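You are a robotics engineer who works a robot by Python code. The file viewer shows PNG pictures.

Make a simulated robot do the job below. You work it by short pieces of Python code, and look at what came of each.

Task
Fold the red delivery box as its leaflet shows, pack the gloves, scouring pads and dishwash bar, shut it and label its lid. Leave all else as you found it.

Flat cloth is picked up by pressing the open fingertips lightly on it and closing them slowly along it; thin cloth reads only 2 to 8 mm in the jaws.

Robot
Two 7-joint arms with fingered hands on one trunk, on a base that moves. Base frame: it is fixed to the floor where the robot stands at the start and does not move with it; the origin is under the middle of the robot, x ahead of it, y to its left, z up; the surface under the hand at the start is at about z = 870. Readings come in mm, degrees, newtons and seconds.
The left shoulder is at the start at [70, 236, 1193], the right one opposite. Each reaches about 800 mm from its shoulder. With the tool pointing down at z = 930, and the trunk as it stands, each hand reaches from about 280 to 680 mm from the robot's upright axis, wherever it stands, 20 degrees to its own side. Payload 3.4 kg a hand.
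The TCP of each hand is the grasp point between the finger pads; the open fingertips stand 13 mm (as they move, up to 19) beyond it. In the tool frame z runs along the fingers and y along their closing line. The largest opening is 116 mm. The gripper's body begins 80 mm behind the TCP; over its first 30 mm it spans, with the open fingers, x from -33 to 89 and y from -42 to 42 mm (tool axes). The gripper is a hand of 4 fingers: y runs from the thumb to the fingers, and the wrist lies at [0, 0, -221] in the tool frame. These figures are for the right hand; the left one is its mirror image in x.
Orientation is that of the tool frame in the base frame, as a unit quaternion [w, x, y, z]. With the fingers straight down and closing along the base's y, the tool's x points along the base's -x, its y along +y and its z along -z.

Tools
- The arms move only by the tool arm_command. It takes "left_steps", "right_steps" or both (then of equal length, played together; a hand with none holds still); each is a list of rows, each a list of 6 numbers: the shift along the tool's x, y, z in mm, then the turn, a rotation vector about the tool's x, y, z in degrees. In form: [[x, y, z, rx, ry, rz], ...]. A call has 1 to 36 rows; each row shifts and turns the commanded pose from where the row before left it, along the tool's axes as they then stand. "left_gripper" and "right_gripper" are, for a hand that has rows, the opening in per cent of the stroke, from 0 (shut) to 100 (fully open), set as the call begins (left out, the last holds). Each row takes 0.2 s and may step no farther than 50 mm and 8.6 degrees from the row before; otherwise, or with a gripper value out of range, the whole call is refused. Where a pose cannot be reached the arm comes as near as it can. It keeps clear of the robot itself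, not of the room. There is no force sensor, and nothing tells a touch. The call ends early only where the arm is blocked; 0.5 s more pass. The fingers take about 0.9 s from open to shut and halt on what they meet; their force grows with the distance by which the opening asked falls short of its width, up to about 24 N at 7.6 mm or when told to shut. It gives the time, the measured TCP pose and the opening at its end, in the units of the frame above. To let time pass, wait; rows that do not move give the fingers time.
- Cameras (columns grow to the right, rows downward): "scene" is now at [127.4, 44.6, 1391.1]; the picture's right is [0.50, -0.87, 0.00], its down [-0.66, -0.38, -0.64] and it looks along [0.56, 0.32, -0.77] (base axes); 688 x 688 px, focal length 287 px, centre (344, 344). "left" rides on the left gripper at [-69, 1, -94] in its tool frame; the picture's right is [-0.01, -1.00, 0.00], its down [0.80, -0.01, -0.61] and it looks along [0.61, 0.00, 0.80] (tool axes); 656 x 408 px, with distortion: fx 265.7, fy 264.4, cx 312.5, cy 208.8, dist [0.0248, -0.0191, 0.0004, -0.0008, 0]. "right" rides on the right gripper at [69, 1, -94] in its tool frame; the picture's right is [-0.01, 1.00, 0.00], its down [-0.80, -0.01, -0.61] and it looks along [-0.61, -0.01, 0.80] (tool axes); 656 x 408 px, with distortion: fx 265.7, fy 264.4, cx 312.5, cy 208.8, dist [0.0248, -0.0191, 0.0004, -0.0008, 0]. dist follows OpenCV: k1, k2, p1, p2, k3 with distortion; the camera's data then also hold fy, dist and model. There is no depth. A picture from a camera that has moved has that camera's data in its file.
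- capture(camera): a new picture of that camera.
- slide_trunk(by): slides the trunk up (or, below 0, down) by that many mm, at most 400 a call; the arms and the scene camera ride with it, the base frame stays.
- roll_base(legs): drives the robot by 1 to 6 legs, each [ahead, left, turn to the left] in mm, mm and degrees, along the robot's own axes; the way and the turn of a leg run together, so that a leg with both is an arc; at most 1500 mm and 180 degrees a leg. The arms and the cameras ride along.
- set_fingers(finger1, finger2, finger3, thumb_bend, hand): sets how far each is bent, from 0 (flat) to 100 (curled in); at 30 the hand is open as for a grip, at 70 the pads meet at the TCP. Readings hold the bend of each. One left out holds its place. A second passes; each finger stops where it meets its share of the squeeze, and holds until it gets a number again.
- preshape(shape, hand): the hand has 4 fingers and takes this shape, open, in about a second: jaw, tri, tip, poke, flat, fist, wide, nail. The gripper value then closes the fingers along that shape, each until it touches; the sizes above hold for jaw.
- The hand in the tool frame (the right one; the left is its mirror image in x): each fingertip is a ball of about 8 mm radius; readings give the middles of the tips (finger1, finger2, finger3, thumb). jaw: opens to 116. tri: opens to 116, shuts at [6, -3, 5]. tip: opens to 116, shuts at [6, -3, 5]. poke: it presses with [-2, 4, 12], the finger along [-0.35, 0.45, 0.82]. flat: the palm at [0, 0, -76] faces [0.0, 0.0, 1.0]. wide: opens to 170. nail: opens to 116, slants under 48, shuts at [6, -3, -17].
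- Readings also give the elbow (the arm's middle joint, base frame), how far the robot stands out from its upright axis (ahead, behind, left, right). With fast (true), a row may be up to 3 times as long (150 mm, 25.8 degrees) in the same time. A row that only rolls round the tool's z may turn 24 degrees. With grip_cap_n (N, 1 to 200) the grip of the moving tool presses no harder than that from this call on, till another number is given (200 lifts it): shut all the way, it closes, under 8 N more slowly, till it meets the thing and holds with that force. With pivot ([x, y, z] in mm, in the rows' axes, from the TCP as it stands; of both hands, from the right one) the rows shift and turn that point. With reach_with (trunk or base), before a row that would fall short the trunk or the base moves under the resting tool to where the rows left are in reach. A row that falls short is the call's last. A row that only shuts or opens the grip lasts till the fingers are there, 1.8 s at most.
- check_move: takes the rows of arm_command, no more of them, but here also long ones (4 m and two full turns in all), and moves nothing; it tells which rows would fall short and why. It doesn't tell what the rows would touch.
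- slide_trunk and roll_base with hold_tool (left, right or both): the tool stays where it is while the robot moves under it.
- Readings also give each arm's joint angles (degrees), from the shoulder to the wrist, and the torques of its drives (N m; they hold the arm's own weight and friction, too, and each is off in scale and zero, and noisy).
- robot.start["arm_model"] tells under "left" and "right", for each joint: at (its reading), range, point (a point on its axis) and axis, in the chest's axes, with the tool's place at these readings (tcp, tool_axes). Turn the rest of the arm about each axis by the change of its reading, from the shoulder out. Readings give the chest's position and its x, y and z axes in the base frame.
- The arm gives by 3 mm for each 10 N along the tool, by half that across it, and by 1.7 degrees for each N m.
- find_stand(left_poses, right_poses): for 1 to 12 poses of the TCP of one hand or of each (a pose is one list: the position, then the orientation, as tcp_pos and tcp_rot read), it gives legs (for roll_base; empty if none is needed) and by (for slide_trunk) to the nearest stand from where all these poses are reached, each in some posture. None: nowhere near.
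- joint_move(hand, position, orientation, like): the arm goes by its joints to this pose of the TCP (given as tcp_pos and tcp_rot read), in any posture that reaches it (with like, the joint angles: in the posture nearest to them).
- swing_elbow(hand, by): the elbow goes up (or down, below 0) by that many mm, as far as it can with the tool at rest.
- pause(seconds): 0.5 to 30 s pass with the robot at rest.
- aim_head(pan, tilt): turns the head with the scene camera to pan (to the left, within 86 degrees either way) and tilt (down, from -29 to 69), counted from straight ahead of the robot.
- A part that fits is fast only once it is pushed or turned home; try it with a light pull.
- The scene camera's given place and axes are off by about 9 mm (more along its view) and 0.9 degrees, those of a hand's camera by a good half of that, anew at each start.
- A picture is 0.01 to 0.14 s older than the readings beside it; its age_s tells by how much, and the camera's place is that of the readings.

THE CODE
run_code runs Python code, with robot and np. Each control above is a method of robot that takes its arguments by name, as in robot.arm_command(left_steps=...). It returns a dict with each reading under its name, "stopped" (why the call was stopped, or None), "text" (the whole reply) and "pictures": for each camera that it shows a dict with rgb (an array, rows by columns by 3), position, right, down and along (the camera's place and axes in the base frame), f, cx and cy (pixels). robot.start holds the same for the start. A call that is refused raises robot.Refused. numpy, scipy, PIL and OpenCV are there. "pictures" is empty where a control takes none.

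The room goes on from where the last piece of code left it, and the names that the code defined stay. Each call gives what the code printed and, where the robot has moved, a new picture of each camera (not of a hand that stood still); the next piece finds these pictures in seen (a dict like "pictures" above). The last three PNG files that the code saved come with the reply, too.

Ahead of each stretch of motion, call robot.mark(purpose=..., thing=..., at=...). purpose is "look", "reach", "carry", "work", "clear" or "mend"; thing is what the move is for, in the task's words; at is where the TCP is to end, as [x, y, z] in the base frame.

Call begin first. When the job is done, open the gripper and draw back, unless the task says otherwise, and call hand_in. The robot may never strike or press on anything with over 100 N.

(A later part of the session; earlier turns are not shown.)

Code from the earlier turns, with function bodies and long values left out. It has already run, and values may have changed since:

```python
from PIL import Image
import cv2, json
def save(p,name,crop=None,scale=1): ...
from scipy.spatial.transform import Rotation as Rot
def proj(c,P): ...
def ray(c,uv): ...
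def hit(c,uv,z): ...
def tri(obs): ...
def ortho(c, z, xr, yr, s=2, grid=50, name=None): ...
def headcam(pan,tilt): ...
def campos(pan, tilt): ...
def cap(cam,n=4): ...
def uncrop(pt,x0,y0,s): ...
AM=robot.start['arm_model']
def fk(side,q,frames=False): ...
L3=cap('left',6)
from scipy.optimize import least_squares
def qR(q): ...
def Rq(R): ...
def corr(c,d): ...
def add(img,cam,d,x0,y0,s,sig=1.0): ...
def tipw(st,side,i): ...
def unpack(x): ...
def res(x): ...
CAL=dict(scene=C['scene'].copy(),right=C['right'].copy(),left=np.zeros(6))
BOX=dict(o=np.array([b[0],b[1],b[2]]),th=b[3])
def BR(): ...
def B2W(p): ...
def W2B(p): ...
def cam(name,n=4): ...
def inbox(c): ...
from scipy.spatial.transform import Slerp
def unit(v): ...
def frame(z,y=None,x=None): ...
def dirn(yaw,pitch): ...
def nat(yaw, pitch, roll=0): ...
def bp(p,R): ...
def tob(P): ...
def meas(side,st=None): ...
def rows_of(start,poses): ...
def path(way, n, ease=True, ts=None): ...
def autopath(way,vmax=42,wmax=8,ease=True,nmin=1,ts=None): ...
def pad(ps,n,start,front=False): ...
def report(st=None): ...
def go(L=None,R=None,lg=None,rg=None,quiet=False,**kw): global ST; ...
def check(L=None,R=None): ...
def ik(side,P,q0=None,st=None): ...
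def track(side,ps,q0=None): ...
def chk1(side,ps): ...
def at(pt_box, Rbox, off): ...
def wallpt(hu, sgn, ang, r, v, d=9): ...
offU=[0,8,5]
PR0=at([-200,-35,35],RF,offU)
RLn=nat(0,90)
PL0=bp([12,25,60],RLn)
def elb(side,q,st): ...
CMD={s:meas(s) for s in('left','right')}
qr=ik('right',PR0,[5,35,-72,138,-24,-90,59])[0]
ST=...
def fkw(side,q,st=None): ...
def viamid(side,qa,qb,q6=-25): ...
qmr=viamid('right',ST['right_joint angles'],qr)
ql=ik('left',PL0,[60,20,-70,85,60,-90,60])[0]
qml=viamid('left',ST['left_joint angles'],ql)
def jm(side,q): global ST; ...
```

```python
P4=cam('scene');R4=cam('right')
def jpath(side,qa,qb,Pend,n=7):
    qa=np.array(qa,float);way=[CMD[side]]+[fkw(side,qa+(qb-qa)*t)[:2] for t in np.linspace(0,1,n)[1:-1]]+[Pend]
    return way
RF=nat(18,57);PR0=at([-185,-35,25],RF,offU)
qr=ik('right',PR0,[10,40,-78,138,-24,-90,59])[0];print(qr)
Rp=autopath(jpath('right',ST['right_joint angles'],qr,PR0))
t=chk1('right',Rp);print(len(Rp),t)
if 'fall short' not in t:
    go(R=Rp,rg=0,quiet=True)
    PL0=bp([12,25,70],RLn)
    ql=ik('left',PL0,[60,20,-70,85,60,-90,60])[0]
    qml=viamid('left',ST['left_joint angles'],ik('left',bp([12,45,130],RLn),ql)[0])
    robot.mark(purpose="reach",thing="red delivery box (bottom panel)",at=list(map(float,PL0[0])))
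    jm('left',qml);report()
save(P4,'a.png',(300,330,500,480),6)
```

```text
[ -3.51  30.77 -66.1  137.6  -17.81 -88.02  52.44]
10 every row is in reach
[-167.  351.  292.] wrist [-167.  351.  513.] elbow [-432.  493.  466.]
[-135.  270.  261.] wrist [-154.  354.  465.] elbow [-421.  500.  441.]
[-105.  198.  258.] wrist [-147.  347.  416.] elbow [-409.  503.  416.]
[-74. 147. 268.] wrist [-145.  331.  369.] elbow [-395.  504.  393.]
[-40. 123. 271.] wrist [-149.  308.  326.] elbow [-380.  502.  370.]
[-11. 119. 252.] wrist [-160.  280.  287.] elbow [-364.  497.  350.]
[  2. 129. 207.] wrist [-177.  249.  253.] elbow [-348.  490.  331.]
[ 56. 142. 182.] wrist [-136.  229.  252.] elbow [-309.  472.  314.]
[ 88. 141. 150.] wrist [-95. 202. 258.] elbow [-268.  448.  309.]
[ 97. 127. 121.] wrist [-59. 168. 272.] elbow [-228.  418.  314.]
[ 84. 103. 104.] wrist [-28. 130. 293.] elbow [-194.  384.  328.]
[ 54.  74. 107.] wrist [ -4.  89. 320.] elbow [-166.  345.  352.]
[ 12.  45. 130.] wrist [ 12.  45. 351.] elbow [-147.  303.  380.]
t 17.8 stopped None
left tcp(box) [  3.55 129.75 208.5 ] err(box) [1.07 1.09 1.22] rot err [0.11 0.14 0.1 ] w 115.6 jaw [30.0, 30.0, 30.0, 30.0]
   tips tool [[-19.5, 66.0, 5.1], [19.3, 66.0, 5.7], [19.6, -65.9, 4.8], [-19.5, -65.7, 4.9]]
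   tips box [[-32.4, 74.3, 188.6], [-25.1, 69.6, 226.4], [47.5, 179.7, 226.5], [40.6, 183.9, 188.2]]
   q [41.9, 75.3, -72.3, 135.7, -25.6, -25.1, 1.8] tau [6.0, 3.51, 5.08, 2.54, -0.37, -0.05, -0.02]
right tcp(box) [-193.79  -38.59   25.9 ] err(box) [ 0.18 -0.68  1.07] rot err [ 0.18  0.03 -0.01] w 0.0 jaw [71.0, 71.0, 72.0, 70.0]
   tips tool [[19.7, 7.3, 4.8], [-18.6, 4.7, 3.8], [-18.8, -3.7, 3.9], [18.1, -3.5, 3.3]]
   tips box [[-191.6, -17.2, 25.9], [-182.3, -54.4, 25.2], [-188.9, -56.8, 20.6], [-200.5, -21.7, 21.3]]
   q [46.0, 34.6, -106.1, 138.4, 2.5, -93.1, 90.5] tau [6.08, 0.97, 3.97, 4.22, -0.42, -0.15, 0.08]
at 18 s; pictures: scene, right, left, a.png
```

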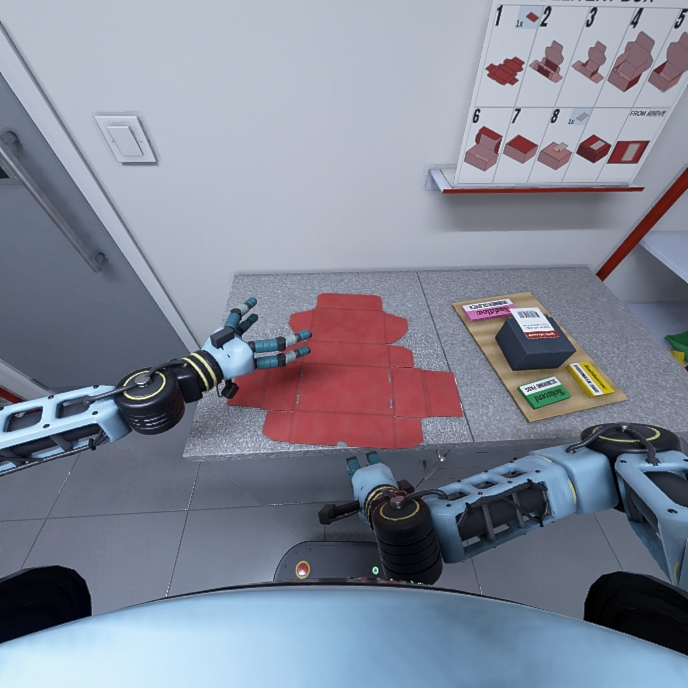

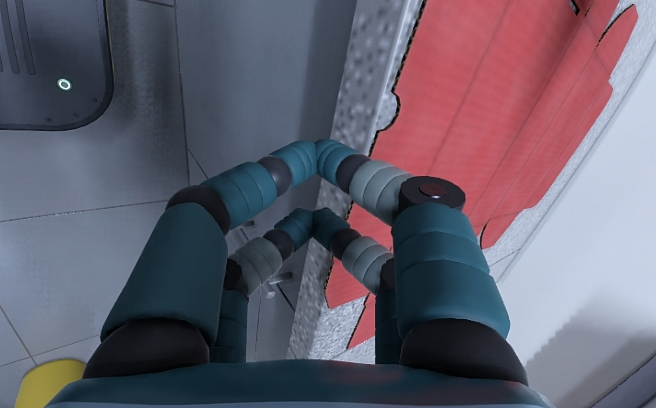

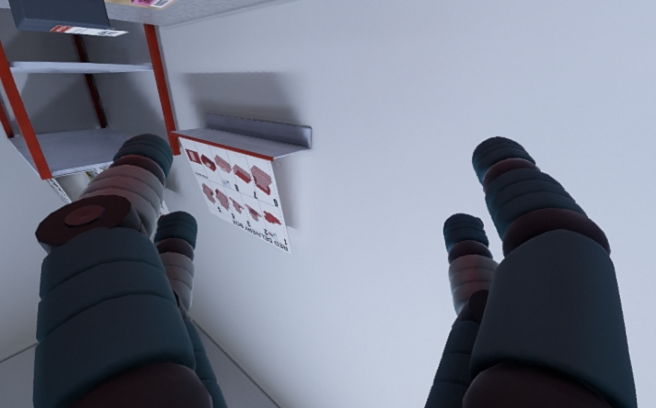

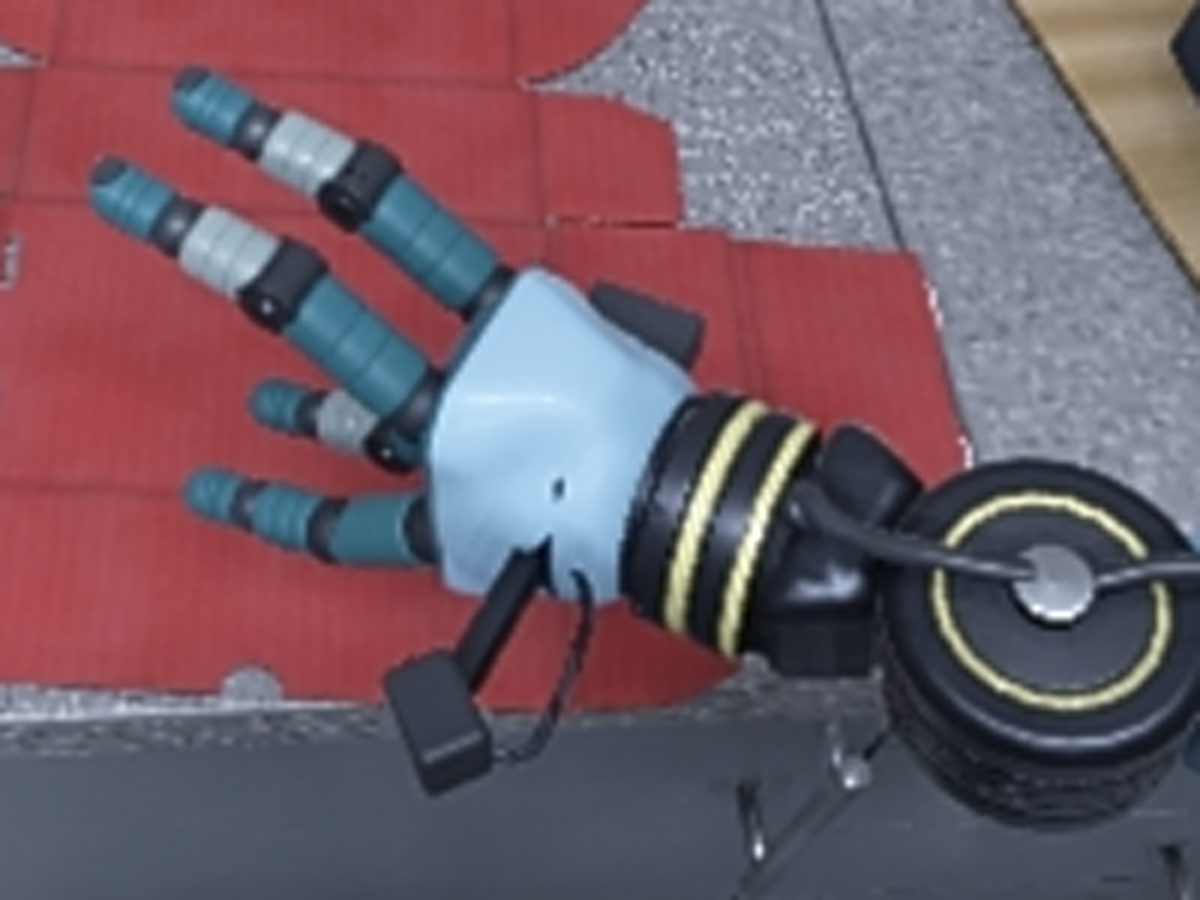

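```python
def intool(c,side,st=None):
    p,R=meas(side,st);o=dict(c);o['position']=R.T@(c['position']-p)
    for k in('right','down','along'):o[k]=R.T@c[k]
    return o
def hitx(c,uv,x):
    d=ray(c,uv);return c['position']+d*(x-c['position'][0])/d[0]
R5=cam('right');L5=cam('left');ct=intool(R5,'right')
for n_,uv,x in [('f1 PIP',(432,192),31),('f1 DIP',(352,175),19),('f1 tip',(328,153),19),('th PIP',(200,210),19),('th DIP',(274,175),19),('th tip',(302,157),19),('th MCP',(152,385),19),('f1 MCP',(468,385),19)]:
    print('shut',n_,hitx(ct,uv,x))
for n_,uv,x in [('f1 PIP',(512,204),31),('f1 DIP',(474,172),19),('th PIP',(120,232),19),('th DIP',(146,178),19),('th MCP',(145,375),19)]:
    print('open',n_,hitx(ct,uv,x))
PL0=bp([12,25,40],RLn);ql=ik('left',PL0,[60,20,-70,85,60,-90,60])[0]
qh=ik('left',bp([12,35,110],RLn),ql)[0]
way=[CMD['left'],bp([30,90,150],Slerp([0,1],Rot.from_matrix([tob(CMD['left'])[1],RLn]))(0.55).as_matrix()),bp([12,30,75],RLn),PL0]
Lp=autopath(way);t=chk1('left',Lp);print(len(Lp),t);print(track('left',Lp).round())
if 'fall short' not in t: go(L=Lp,lg=22)
```

```text
shut f1 PIP [ 31.    32.77 -38.6 ]
shut f1 DIP [19.   15.6  -8.37]
shut f1 tip [19.    7.05 11.41]
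shut th PIP [ 19.   -36.03 -30.23]
shut th DIP [ 19.   -14.79  -7.88]
shut th tip [19.   -4.45  7.65]
shut th MCP [ 19.   -26.97 -80.38]
shut f1 MCP [ 19.    27.46 -80.26]
open f1 PIP [ 31.    50.58 -44.27]
open f1 DIP [19.   62.92 -6.93]
open th PIP [ 19.   -55.85 -40.64]
open th DIP [ 19.   -64.01  -9.53]
open th MCP [ 19.  -29.  -78.8]
20 every row is in reach
[[  41.   74.  -71.  136.  -22.  -28.    0.    0.]
 [  41.   71.  -71.  137.  -15.  -35.   -3.    0.]
 [  41.   67.  -69.  137.   -8.  -43.   -4.    0.]
 [  41.   62.  -68.  137.   -3.  -52.   -4.    0.]
 [  41.   57.  -66.  136.    1.  -61.   -3.    0.]
 [  41.   51.  -65.  134.    4.  -69.   -0.    0.]
 [  43.   46.  -65.  132.    7.  -77.    3.    0.]
 [  47.   42.  -67.  129.   12.  -83.    9.    0.]
 [  55.   40.  -73.  126.   18.  -87.   18.    0.]
 [  66.   37.  -82.  122.   28.  -88.   29.    0.]
 [  76.   34.  -90.  117.   38.  -87.   39.    0.]
 [  83.   31.  -95.  113.   47.  -85.   46.    0.]
 [  86.   28.  -98.  108.   56.  -83.   51.    0.]
 [  88.   25. -100.  103.   63.  -82.   55.    0.]
 [  89.   22. -100.   99.   69.  -81.   58.    0.]
 [  88.   20. -100.   94.   74.  -81.   60.    0.]
 [  86.   18.  -99.   89.   79.  -80.   62.    0.]
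 [  83.   16.  -98.   83.   83.  -80.   64.    0.]
 [  80.   15.  -97.   79.   82.  -79.   64.    0.]
 [  77.   14.  -96.   77.   79.  -78.   63.    0.]]
t 23.1 stopped None
left tcp(box) [11.43 25.48 39.5 ] err(box) [-0.57  0.48 -0.5 ] rot err [0.07 0.09 0.05] w 25.6 jaw [61.0, 61.0, 61.0, 61.0]
   tips tool [[-19.2, 20.9, 4.8], [18.6, 21.3, 6.0], [19.0, -21.6, 5.1], [-18.6, -21.2, 5.2]]
   tips box [[32.3, 6.3, 34.6], [32.7, 44.1, 33.5], [-10.2, 44.5, 34.5], [-9.8, 6.9, 34.3]]
   q [43.4, 3.3, -49.0, 78.1, 34.5, -105.1, 46.6] tau [10.51, -2.84, 3.23, 4.51, 0.03, -0.05, 0.03]
right tcp(box) [-194.2   -39.33   25.7 ] err(box) [-0.23 -1.42  0.87] rot err [ 0.18  0.03 -0.01] w 0.0 jaw [71.0, 71.0, 72.0, 70.0]
   tips tool [[19.7, 7.3, 4.8], [-18.6, 4.7, 3.8], [-18.8, -3.7, 3.9], [18.1, -3.5, 3.3]]
   tips box [[-192.0, -17.9, 25.7], [-182.7, -55.2, 25.0], [-189.3, -57.5, 20.4], [-200.9, -22.5, 21.1]]
   q [46.1, 34.6, -105.9, 138.9, 2.6, -93.5, 90.4] tau [5.81, 0.72, 4.02, 4.36, -0.43, -0.15, 0.07]
at 23 s; pictures: scene, left
```

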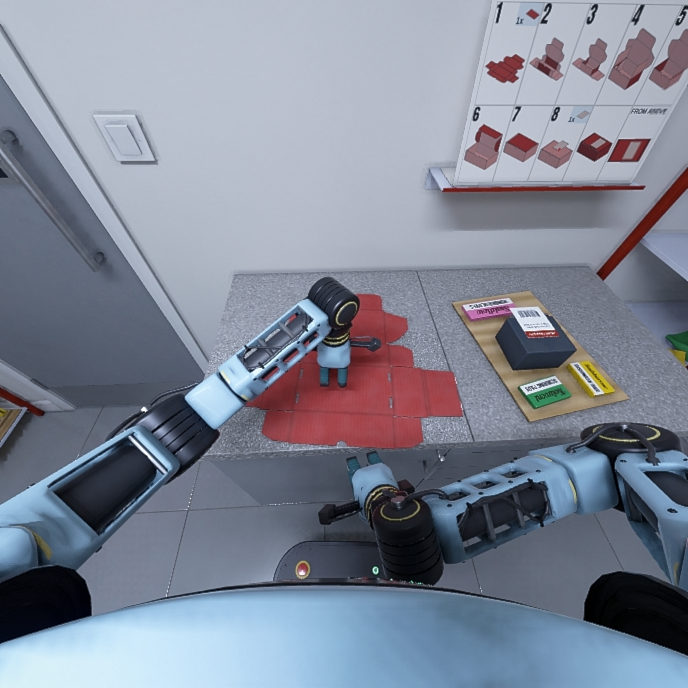

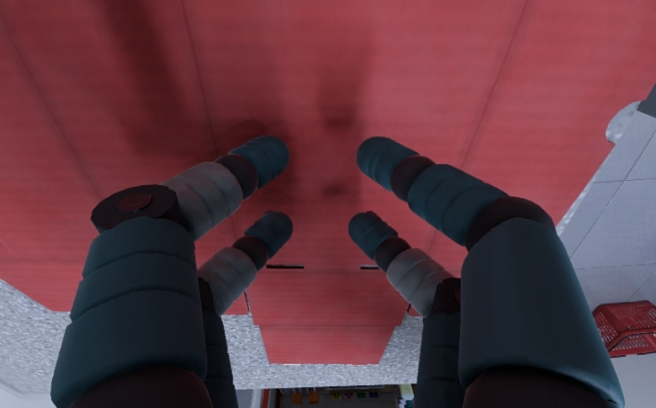

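```python
def mir(P,su,sv): return [(su*a,sv*b) for a,b in P]
PAN={'bottom':(None,None,[(-63.7,-113.2),(63.7,-113.2),(63.7,113.2),(-63.7,113.2)])}
for n_,su in(('front',-1),('back',1)):
    poly=[(63.7,-110),(137.2,-110),(137.2,110),(63.7,110)]
    if su<0: poly=[(63.7,-110),(137.2,-110),(137.2,-11),(129.5,-8),(126,0),(129.5,8),(137.2,11),(137.2,110),(63.7,110)]
    PAN[n_]=('bottom',((su*63.7,0),(0,-su)),mir(poly,su,1))
    for s_,sv in(('L',1),('R',-1)):
        PAN['ear'+n_[0].upper()+s_]=(n_,((0,sv*110),(sv,0)),mir([(68,110),(135,110),(133,144),(119.5,170),(70,170),(68,167)],su,sv))
PAN['lid']=('back',((137.2,0),(0,-1)),[(137.2,-102.5),(262,-102.5),(262,102.5),(137.2,102.5)])
PAN['tuck']=('lid',((262,0),(0,-1)),[(262,-98),(312,-96),(323,-90),(328,-78),(328,78),(323,90),(312,96),(262,98)])
for s_,sv in(('L',1),('R',-1)):
    PAN['wing'+s_]=('lid',((0,sv*102.5),(sv,0)),mir([(139.5,102.5),(142,115),(150,130),(167,149),(193,166),(232,166),(253,102.5)],1,sv))
    PAN['out'+s_]=('bottom',((0,sv*113.2),(sv,0)),mir([(-65.3,113.2),(65.3,113.2),(65.3,187),(-65.3,187)],1,sv))
    PAN['strip'+s_]=('out'+s_,((0,sv*187),(sv,0)),mir([(-61.3,187),(61.3,187),(61.3,193.5),(-61.3,193.5)],1,sv))
    PAN['in'+s_]=('strip'+s_,((0,sv*193.5),(sv,0)),mir([(-61,193.5),(61,193.5),(58,264.4),(45,264.4),(44,268),(23,268),(22,264.4),(-22,264.4),(-23,268),(-44,268),(-45,264.4),(-58,264.4)],1,sv))
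ANG={k:0.0 for k in PAN}
def PT(k,A=None):
    A=A or ANG;par,h,_=PAN[k]
    if par is None: return np.eye(4)
    p=np.array([*h[0],0.]);R=Rot.from_rotvec(np.radians(A[k])*np.array([*h[1],0.])).as_matrix()
    E=np.eye(4);E[:3,:3]=R;E[:3,3]=p-R@p;return PT(par,A)@E
def PP(k,pts,A=None):
    T=PT(k,A);pts=np.asarray(pts,float)
    if pts.shape[-1]==2: pts=np.concatenate([pts,np.zeros(pts.shape[:-1]+(1,))],-1)
    return pts@T[:3,:3].T+T[:3,3]
SLOT=[mir([(20.6,104.6),(47,104.6),(47,109.6),(20.6,109.6)],a,b_) for a in(1,-1) for b_ in(1,-1)]
def overlay(c,name,crop=None,s=2,A=None,pts=(),only=None,draw=True):
    im=np.array(c['rgb'],dtype=np.uint8);x0,y0,x1,y1=crop or (0,0,im.shape[1],im.shape[0])
    im=np.ascontiguousarray(cv2.resize(im[y0:y1,x0:x1],None,fx=s,fy=s,interpolation=cv2.INTER_CUBIC))
    def px(P): return (proj(c,B2W(P))-[x0,y0]+0.5)*s-0.5
    polys=[PP(k,PAN[k][2],A) for k in PAN if only is None or k in only]+[PP('bottom',q) for q in SLOT]
    if draw:
      for Q in polys:
        for i in range(len(Q)):
            a,b_=Q[i],Q[(i+1)%len(Q)];n=max(2,int(np.linalg.norm(b_-a)/3))
            for uv in px(a+np.linspace(0,1,n)[:,None]*(b_-a)):
                if 0<=uv[0]<im.shape[1] and 0<=uv[1]<im.shape[0]: cv2.circle(im,(int(round(uv[0])),int(round(uv[1]))),1,(255,255,0),-1)
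    for P in pts:
        uv=px(np.array(P,float));cv2.drawMarker(im,(int(uv[0]),int(uv[1])),(0,255,0),0,10,1)
    Image.fromarray(im).save(name)
L6=cam('left');ST6=ST
overlay(L6,'a.png',s=2.4,pts=[W2B(tipw(ST,'left',i)) for i in range(4)])
R6=cam('right');overlay(R6,'b.png',s=2.4,pts=[W2B(tipw(ST,'right',i)) for i in range(4)])
save(L3,'c.png',(330,0,656,110),4)
```

```text
at 23 s; pictures: a.png, b.png, c.png
```

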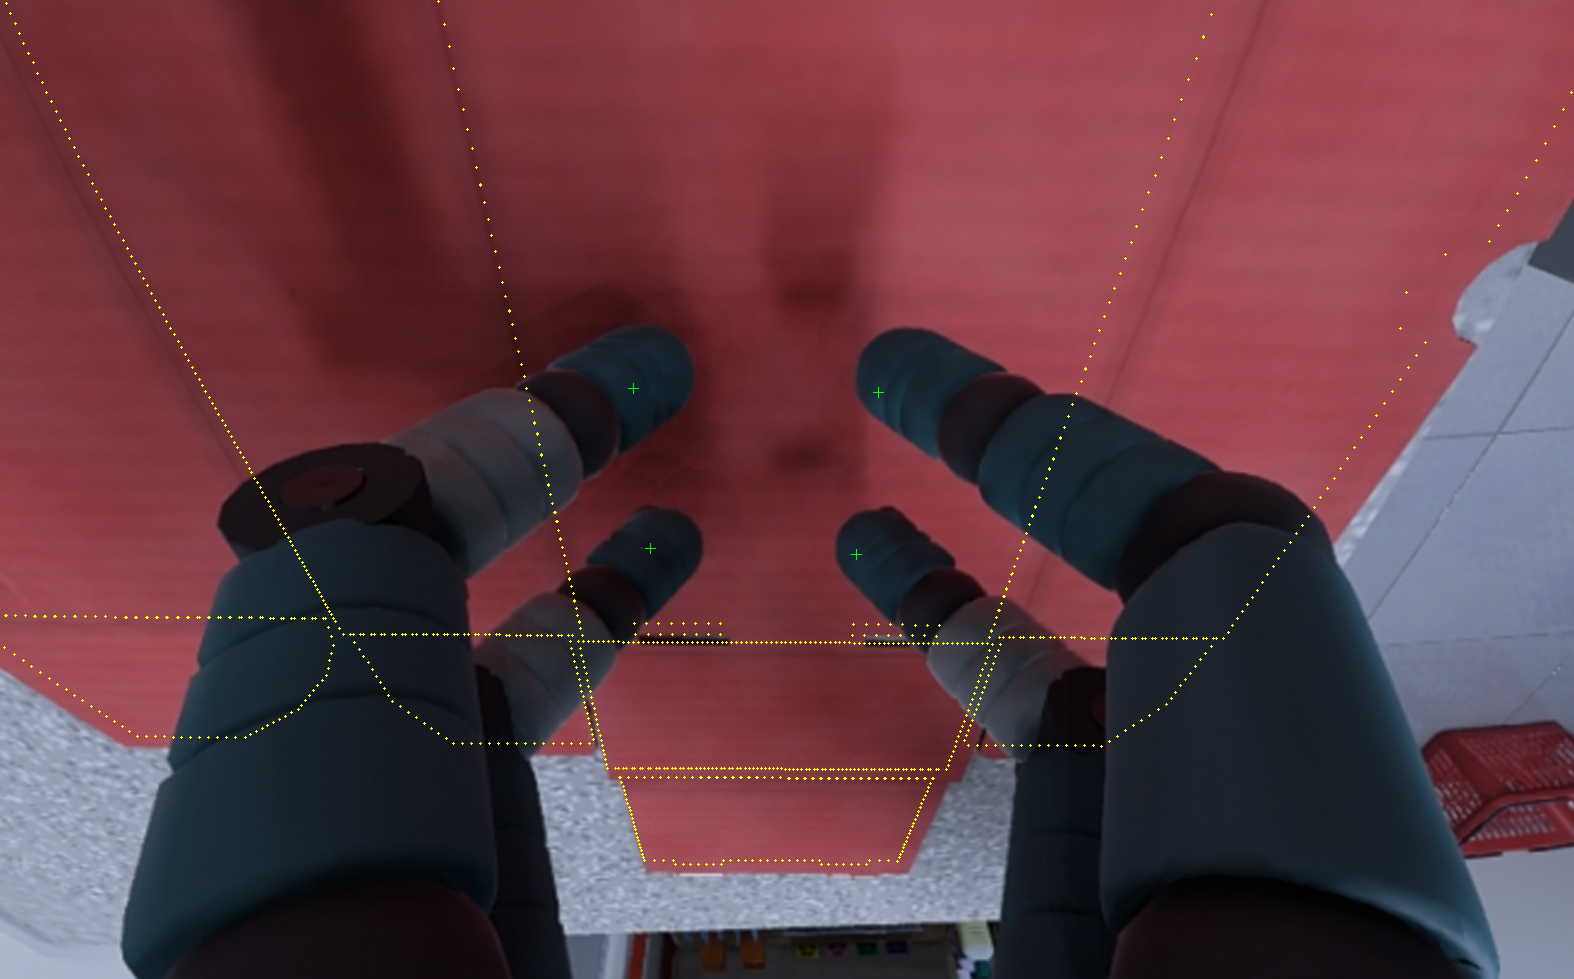

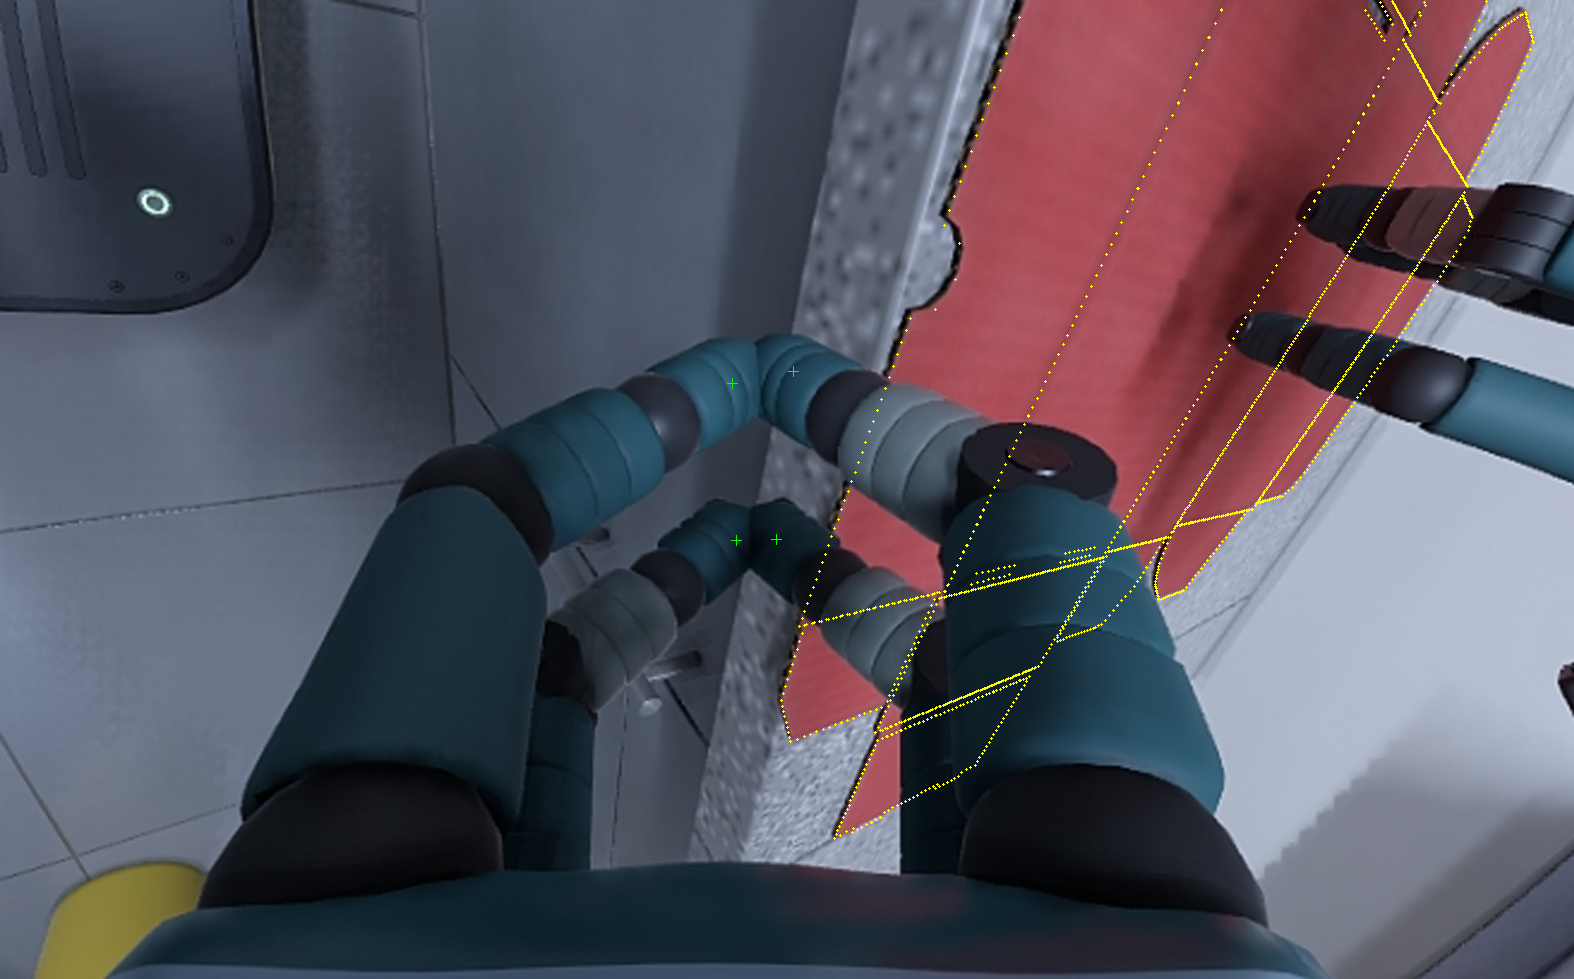

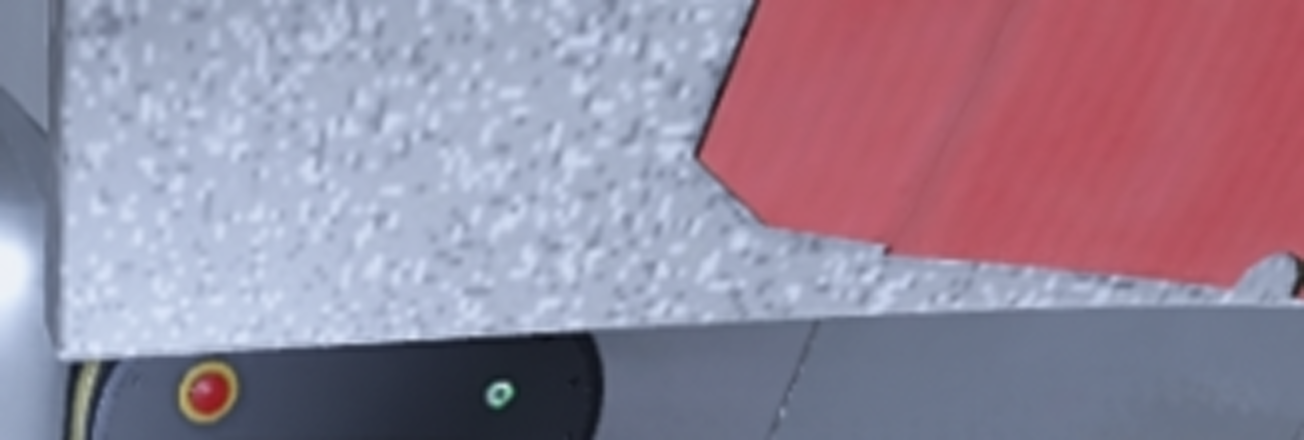

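```python
lo=[(L6['raw'],tipw(ST6,'left',i),uncrop(p_,0,0,2.4),1.5) for i,p_ in enumerate([(645,375),(662,548),(874,550),(905,376)])]
lo+=[(L6['raw'],B2W([*X,0]),uncrop(p_,0,0,2.4),0.8) for X,p_ in [((58,264.4),(648,872)),((-58,264.4),(908,872)),((65.3,187),(611,779)),((-65.3,187),(964,780)),((-137.2,11),(1477,346)),((232,166),(126,745)),((20.6,107),(729,639)),((-20.6,107),(864,641))]]
lo+=[(L3,B2W([*X,0]),uncrop(p_,330,0,4),1.2) for X,p_ in [((-119.5,170),(699,156)),((-133,144),(767,226)),((-137.2,110),(888,253)),((-137.2,11),(1238,288))]]
def f(x):
    o=[(proj(corr(c,x),X)-uv)/s for c,X,uv,s in lo]
    for p_ in [(1268,0),(1135,400)]: o.append([(W2B(hit(corr(L6['raw'],x),uncrop(p_,0,0,2.4),BOX['o'][2]))[0]+63.7)/0.5])
    return np.r_[np.concatenate(o),x/[3,3,4,.35,.35,.35]]
s=least_squares(f,np.zeros(6));print(s.x,s.fun);CAL['left']=s.x
L6=cam('left');overlay(L6,'a.png',s=2,pts=[W2B(tipw(ST,'left',i)) for i in range(4)])
# counter edge in the box frame
cL3=corr(L3,CAL['left'])
print([W2B(hit(cL3,uncrop(p_,330,0,4),BOX['o'][2]-1.6)) for p_ in [(62,358),(600,330),(1280,305)]])
print([W2B(hit(R6,uncrop(p_,0,0,2.4),BOX['o'][2]-1.6)) for p_ in [(958,20),(895,290),(745,860)]])
```

```text
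[-3.35 -1.67  9.08 -0.33 -0.05 -0.14] [ -0.     2.58  -0.22   2.34   2.18   3.63   1.89   3.72   0.07  -0.97   0.41  -0.39  -0.05  -0.41  -1.01   0.13   4.4   -4.45  -1.08  -0.39   0.55  -1.34
   2.54  -1.8    0.19   2.91   1.53   2.54   1.     2.53  -1.15   2.09   0.24 -10.71  -1.12  -0.56   2.27  -0.95  -0.14  -0.4 ]
[array([-169.97,  320.18,   -1.6 ]), array([-156.72,  178.11,   -1.6 ]), array([-137.48,   -6.66,   -1.6 ])]
[array([-152.23,   46.1 ,   -1.6 ]), array([-144.06,   -5.34,   -1.6 ]), array([-116.54, -246.16,   -1.6 ])]
at 23 s; pictures: a.png
```

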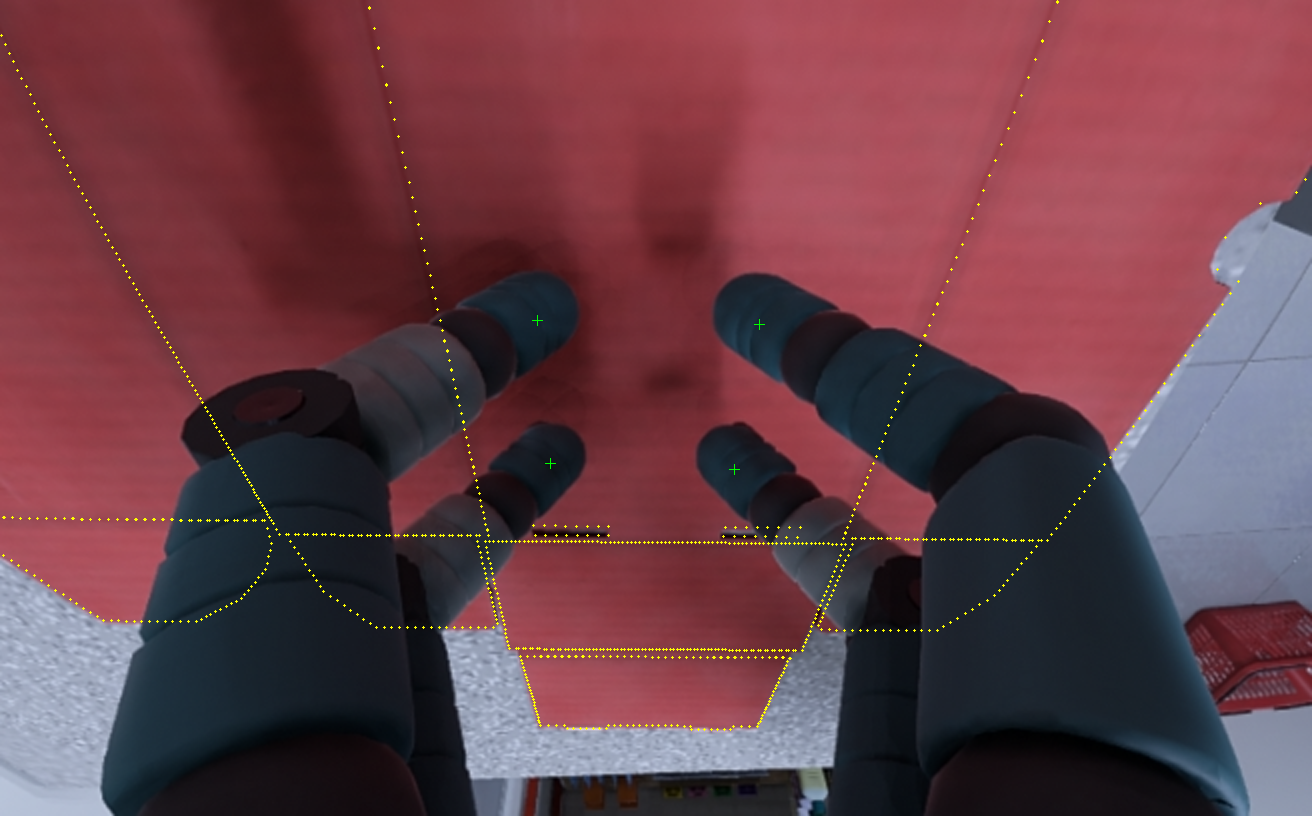

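```python
RF=nat(5,46);offL=[0,-37,5]
PR1=at([-178,-72,-24],RF,offL)
Rp=autopath([CMD['right'],at([-195,-60,-5],RF,offL),PR1],vmax=25,wmax=5)
Lp=autopath([CMD['left'],bp([15,58,22],RLn),bp([15,60,10.5],RLn)],vmax=12)
test=Rp+autopath([PR1,at([-149,-72,-24],RF,offL),at([-149,-72,0],RF,offL)]+[at(wallpt(-85.7,-1,a,60,-72),RF,offL) for a in(30,60,90,120)])
t=chk1('right',test);print(t);print(track('right',test[::2]).round())
if 'fall short' not in t:
    robot.mark(purpose="reach",thing="red delivery box (bottom panel and front wall)",at=list(map(float,Lp[-1][0])))
    go(L=Lp,R=Rp,rg=50)
```

```text
every row is in reach
[[ 29.  36. -94. 138.  -6. -95.  79.   0.]
 [  5.  34. -77. 137. -24. -91.  68.   0.]
 [-11.  30. -66. 134. -38. -84.  64.   0.]
 [-14.  30. -59. 132. -36. -77.  62.   0.]
 [-14.  26. -53. 132. -32. -77.  55.   0.]
 [-11.  15. -44. 137. -26. -85.  38.   0.]
 [ -5.  11. -39. 131. -21. -84.  34.   0.]]
t 25.8 stopped None
left tcp(box) [14.65 60.88 16.9 ] err(box) [-0.35  0.88  6.4 ] rot err [-0.09  0.07 -0.04] w 25.5 jaw [61.0, 61.0, 61.0, 61.0]
   tips tool [[-19.2, 20.9, 4.8], [18.6, 21.3, 6.0], [19.0, -21.6, 5.1], [-18.6, -21.2, 5.2]]
   tips box [[35.5, 41.7, 12.1], [36.0, 79.5, 10.8], [-6.9, 79.9, 11.8], [-6.6, 42.3, 11.8]]
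   q [41.3, 8.7, -48.9, 78.8, 35.8, -101.2, 43.6] tau [4.52, 1.49, 1.16, -0.19, -0.16, -0.11, -0.05]
right tcp(box) [-156.15  -69.65    3.9 ] err(box) [-1.2   0.33 -1.4 ] rot err [-0.1   0.18 -0.14] w 57.9 jaw [50.0, 50.0, 50.0, 50.0]
   tips tool [[19.1, 36.9, 5.8], [-19.3, 37.4, 4.8], [-19.8, -37.1, 5.2], [18.9, -36.5, 5.0]]
   tips box [[-127.2, -48.0, 25.2], [-124.3, -86.3, 26.4], [-177.6, -91.4, -25.5], [-180.5, -52.8, -25.0]]
   q [42.9, 35.4, -109.1, 131.0, -12.3, -95.4, 102.2] tau [5.52, 0.69, 3.8, 4.21, -0.56, -0.3, 0.07]
at 26 s; pictures: scene, right, left
```

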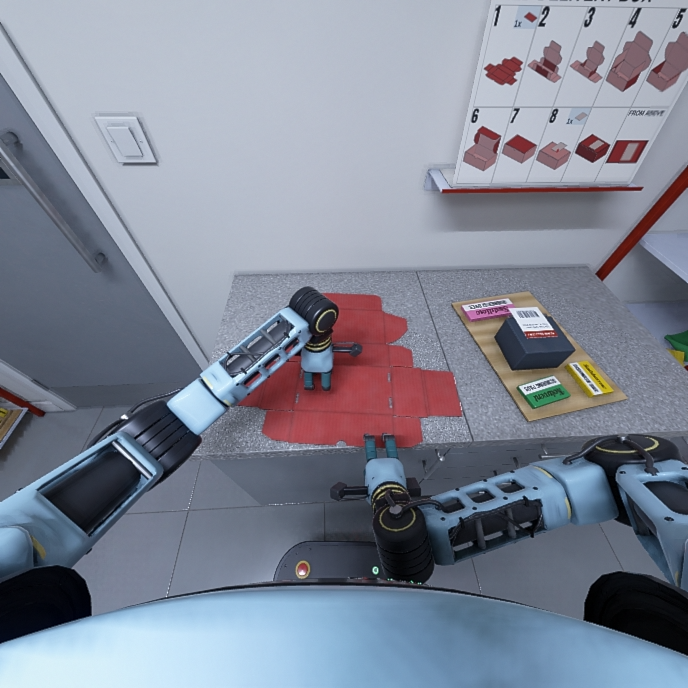

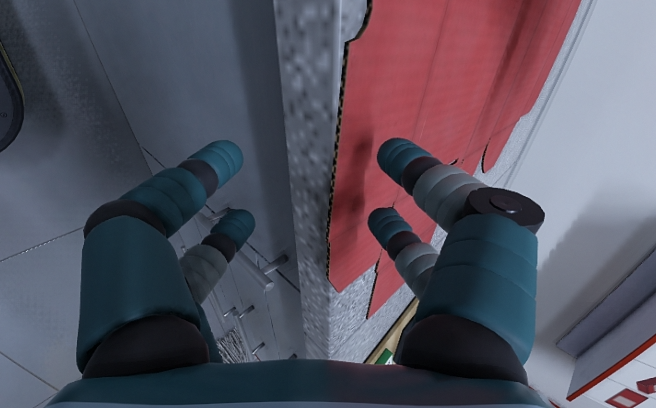

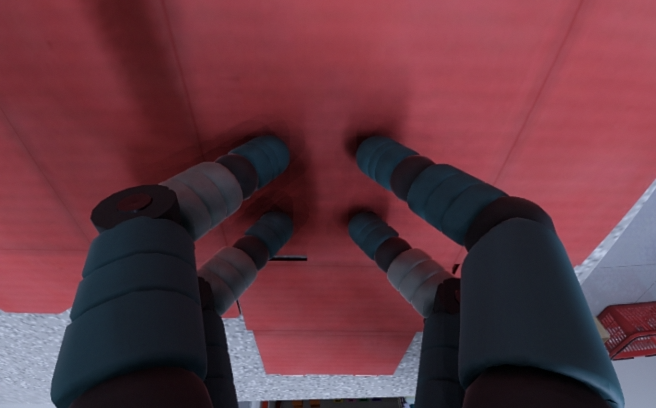

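```python
L7=cam('left');R7=cam('right');ST7=ST
Lp=autopath([CMD['left'],bp([13,60,13],RLn),bp([-7,60,13],RLn)],vmax=7)
robot.mark(purpose="work",thing="red delivery box (slide the front wall over the counter's edge)",at=list(map(float,Lp[-1][0])))
go(L=Lp)
R8=cam('right');P8=cam('scene');L8=cam('left');ST8=ST
BOX0=dict(o=BOX['o'].copy(),th=BOX['th'])
BOX['o']=B2W([-22,0,0])
overlay(R8,'a.png',s=2);overlay(P8,'b.png',(200,270,490,470),5)
```

```text
t 27.5 stopped None
left tcp(box) [-5.83 59.05 17.8 ] err(box) [ 1.17 -0.95  4.8 ] rot err [-0.12 -0.34 -0.11] w 26.2 jaw [61.0, 61.0, 61.0, 61.0]
   tips tool [[-19.2, 20.9, 4.8], [18.6, 21.3, 6.0], [19.3, -20.6, 4.2], [-18.2, -21.0, 4.5]]
   tips box [[15.1, 39.8, 13.2], [15.5, 77.6, 11.9], [-26.4, 78.4, 13.4], [-26.8, 40.9, 13.2]]
   q [38.1, 10.8, -49.3, 85.7, 35.2, -103.2, 46.3] tau [5.63, -0.89, 1.43, 2.22, 0.71, -0.36, 0.09]
right tcp(box) [-154.8   -69.27    5.2 ] err(box) [ 0.14  0.71 -0.1 ] rot err [-0.1   0.18 -0.14] w 57.9 jaw [50.0, 50.0, 50.0, 50.0]
   tips tool [[19.1, 36.9, 5.8], [-19.3, 37.4, 4.8], [-19.8, -37.1, 5.2], [18.9, -36.5, 5.0]]
   tips box [[-125.9, -47.6, 26.5], [-123.0, -85.9, 27.7], [-176.2, -91.0, -24.2], [-179.2, -52.4, -23.7]]
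   q [42.9, 35.4, -109.1, 131.2, -12.4, -95.6, 102.2] tau [5.78, 0.53, 3.64, 4.03, -0.51, -0.27, 0.1]
at 27 s; pictures: scene, left, a.png, b.png
```

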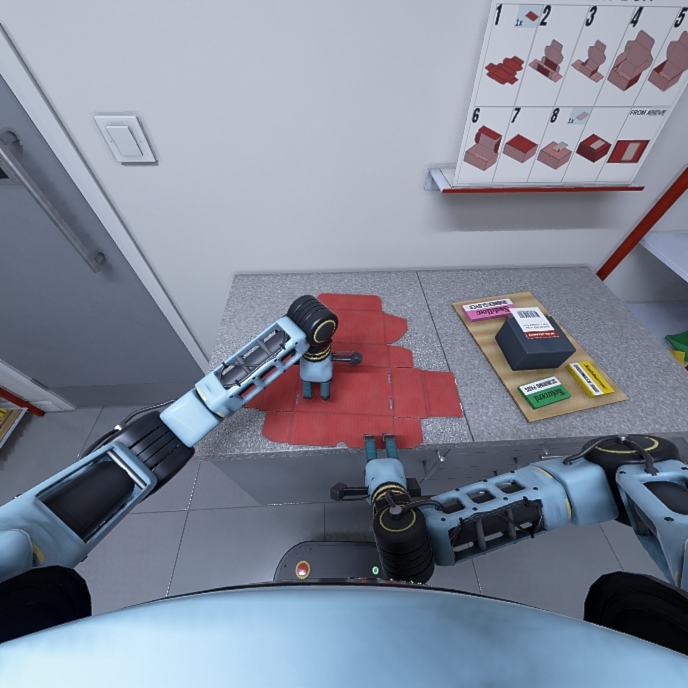

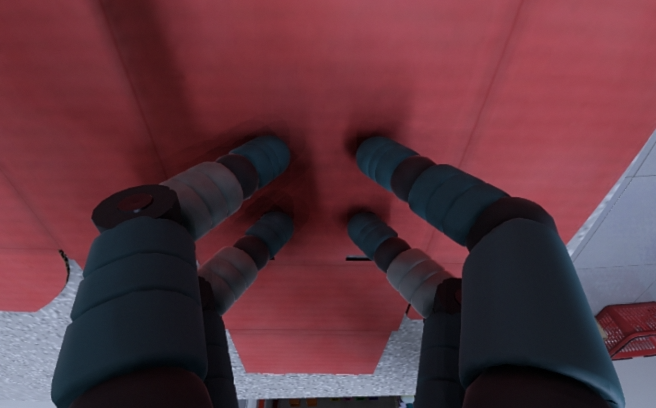

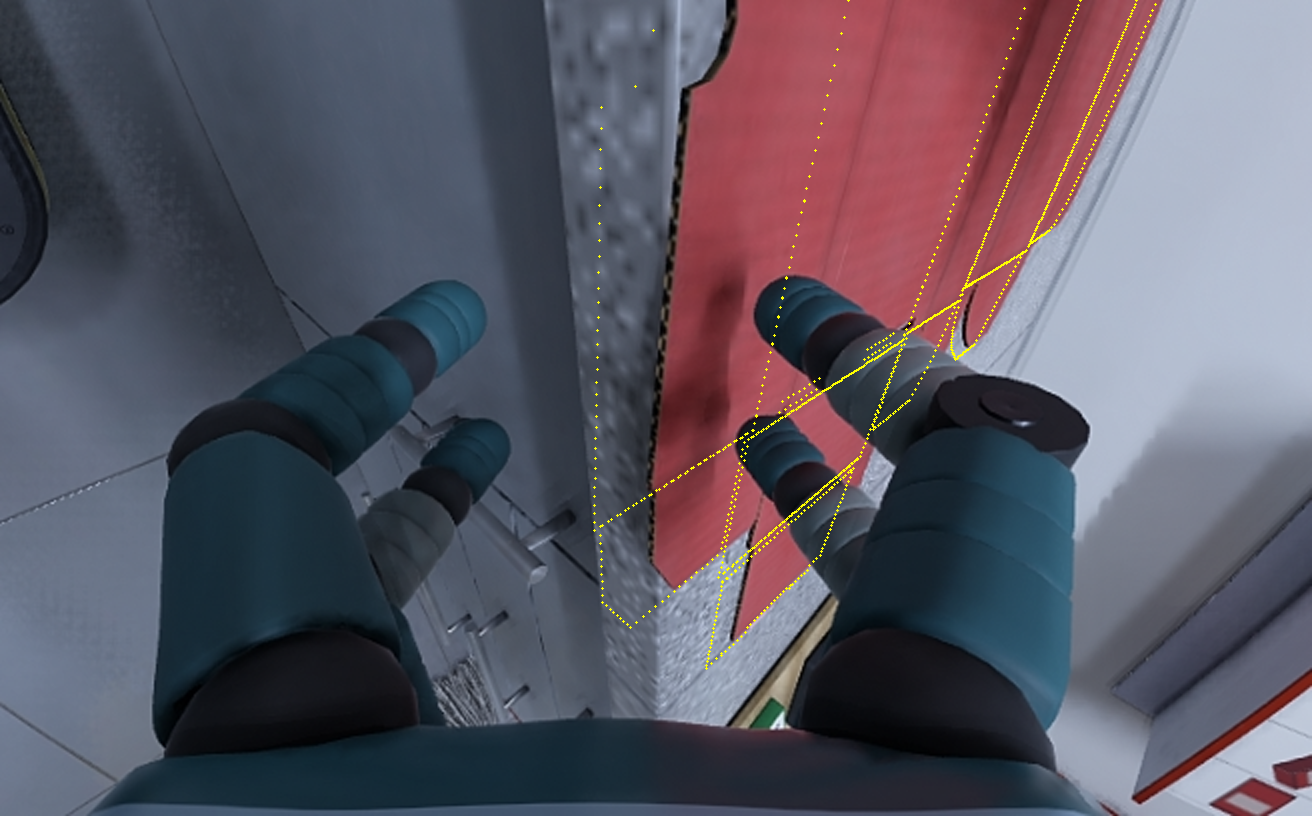

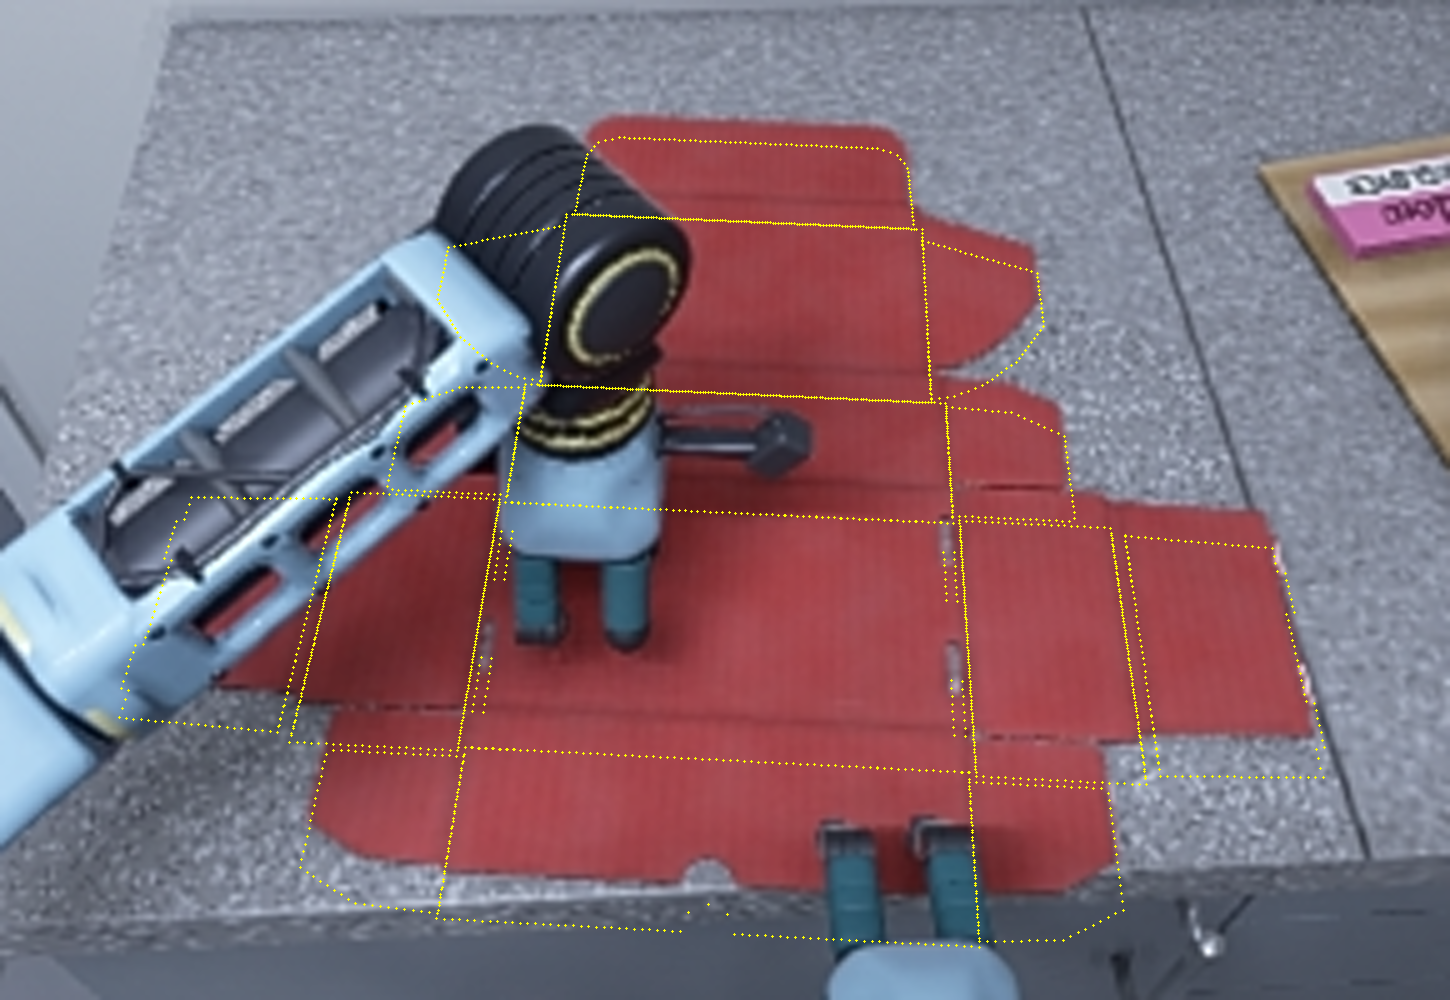

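```python
BOX['o']=BOX0['o'].copy()
def bright(c,g=0.6):
    o=dict(c);o['rgb']=(255*(c['rgb']/255.)**g).astype(np.uint8);return o
save(bright(L8),'a.png',(220,110,420,270),7)
save(bright(R6),'b.png',(490,55,656,175),8)
overlay(R8,'c.png',(200,0,460,330),4,pts=[W2B(tipw(ST,'right',i)) for i in range(4)])
```

```text
at 27 s; pictures: a.png, b.png, c.png
```

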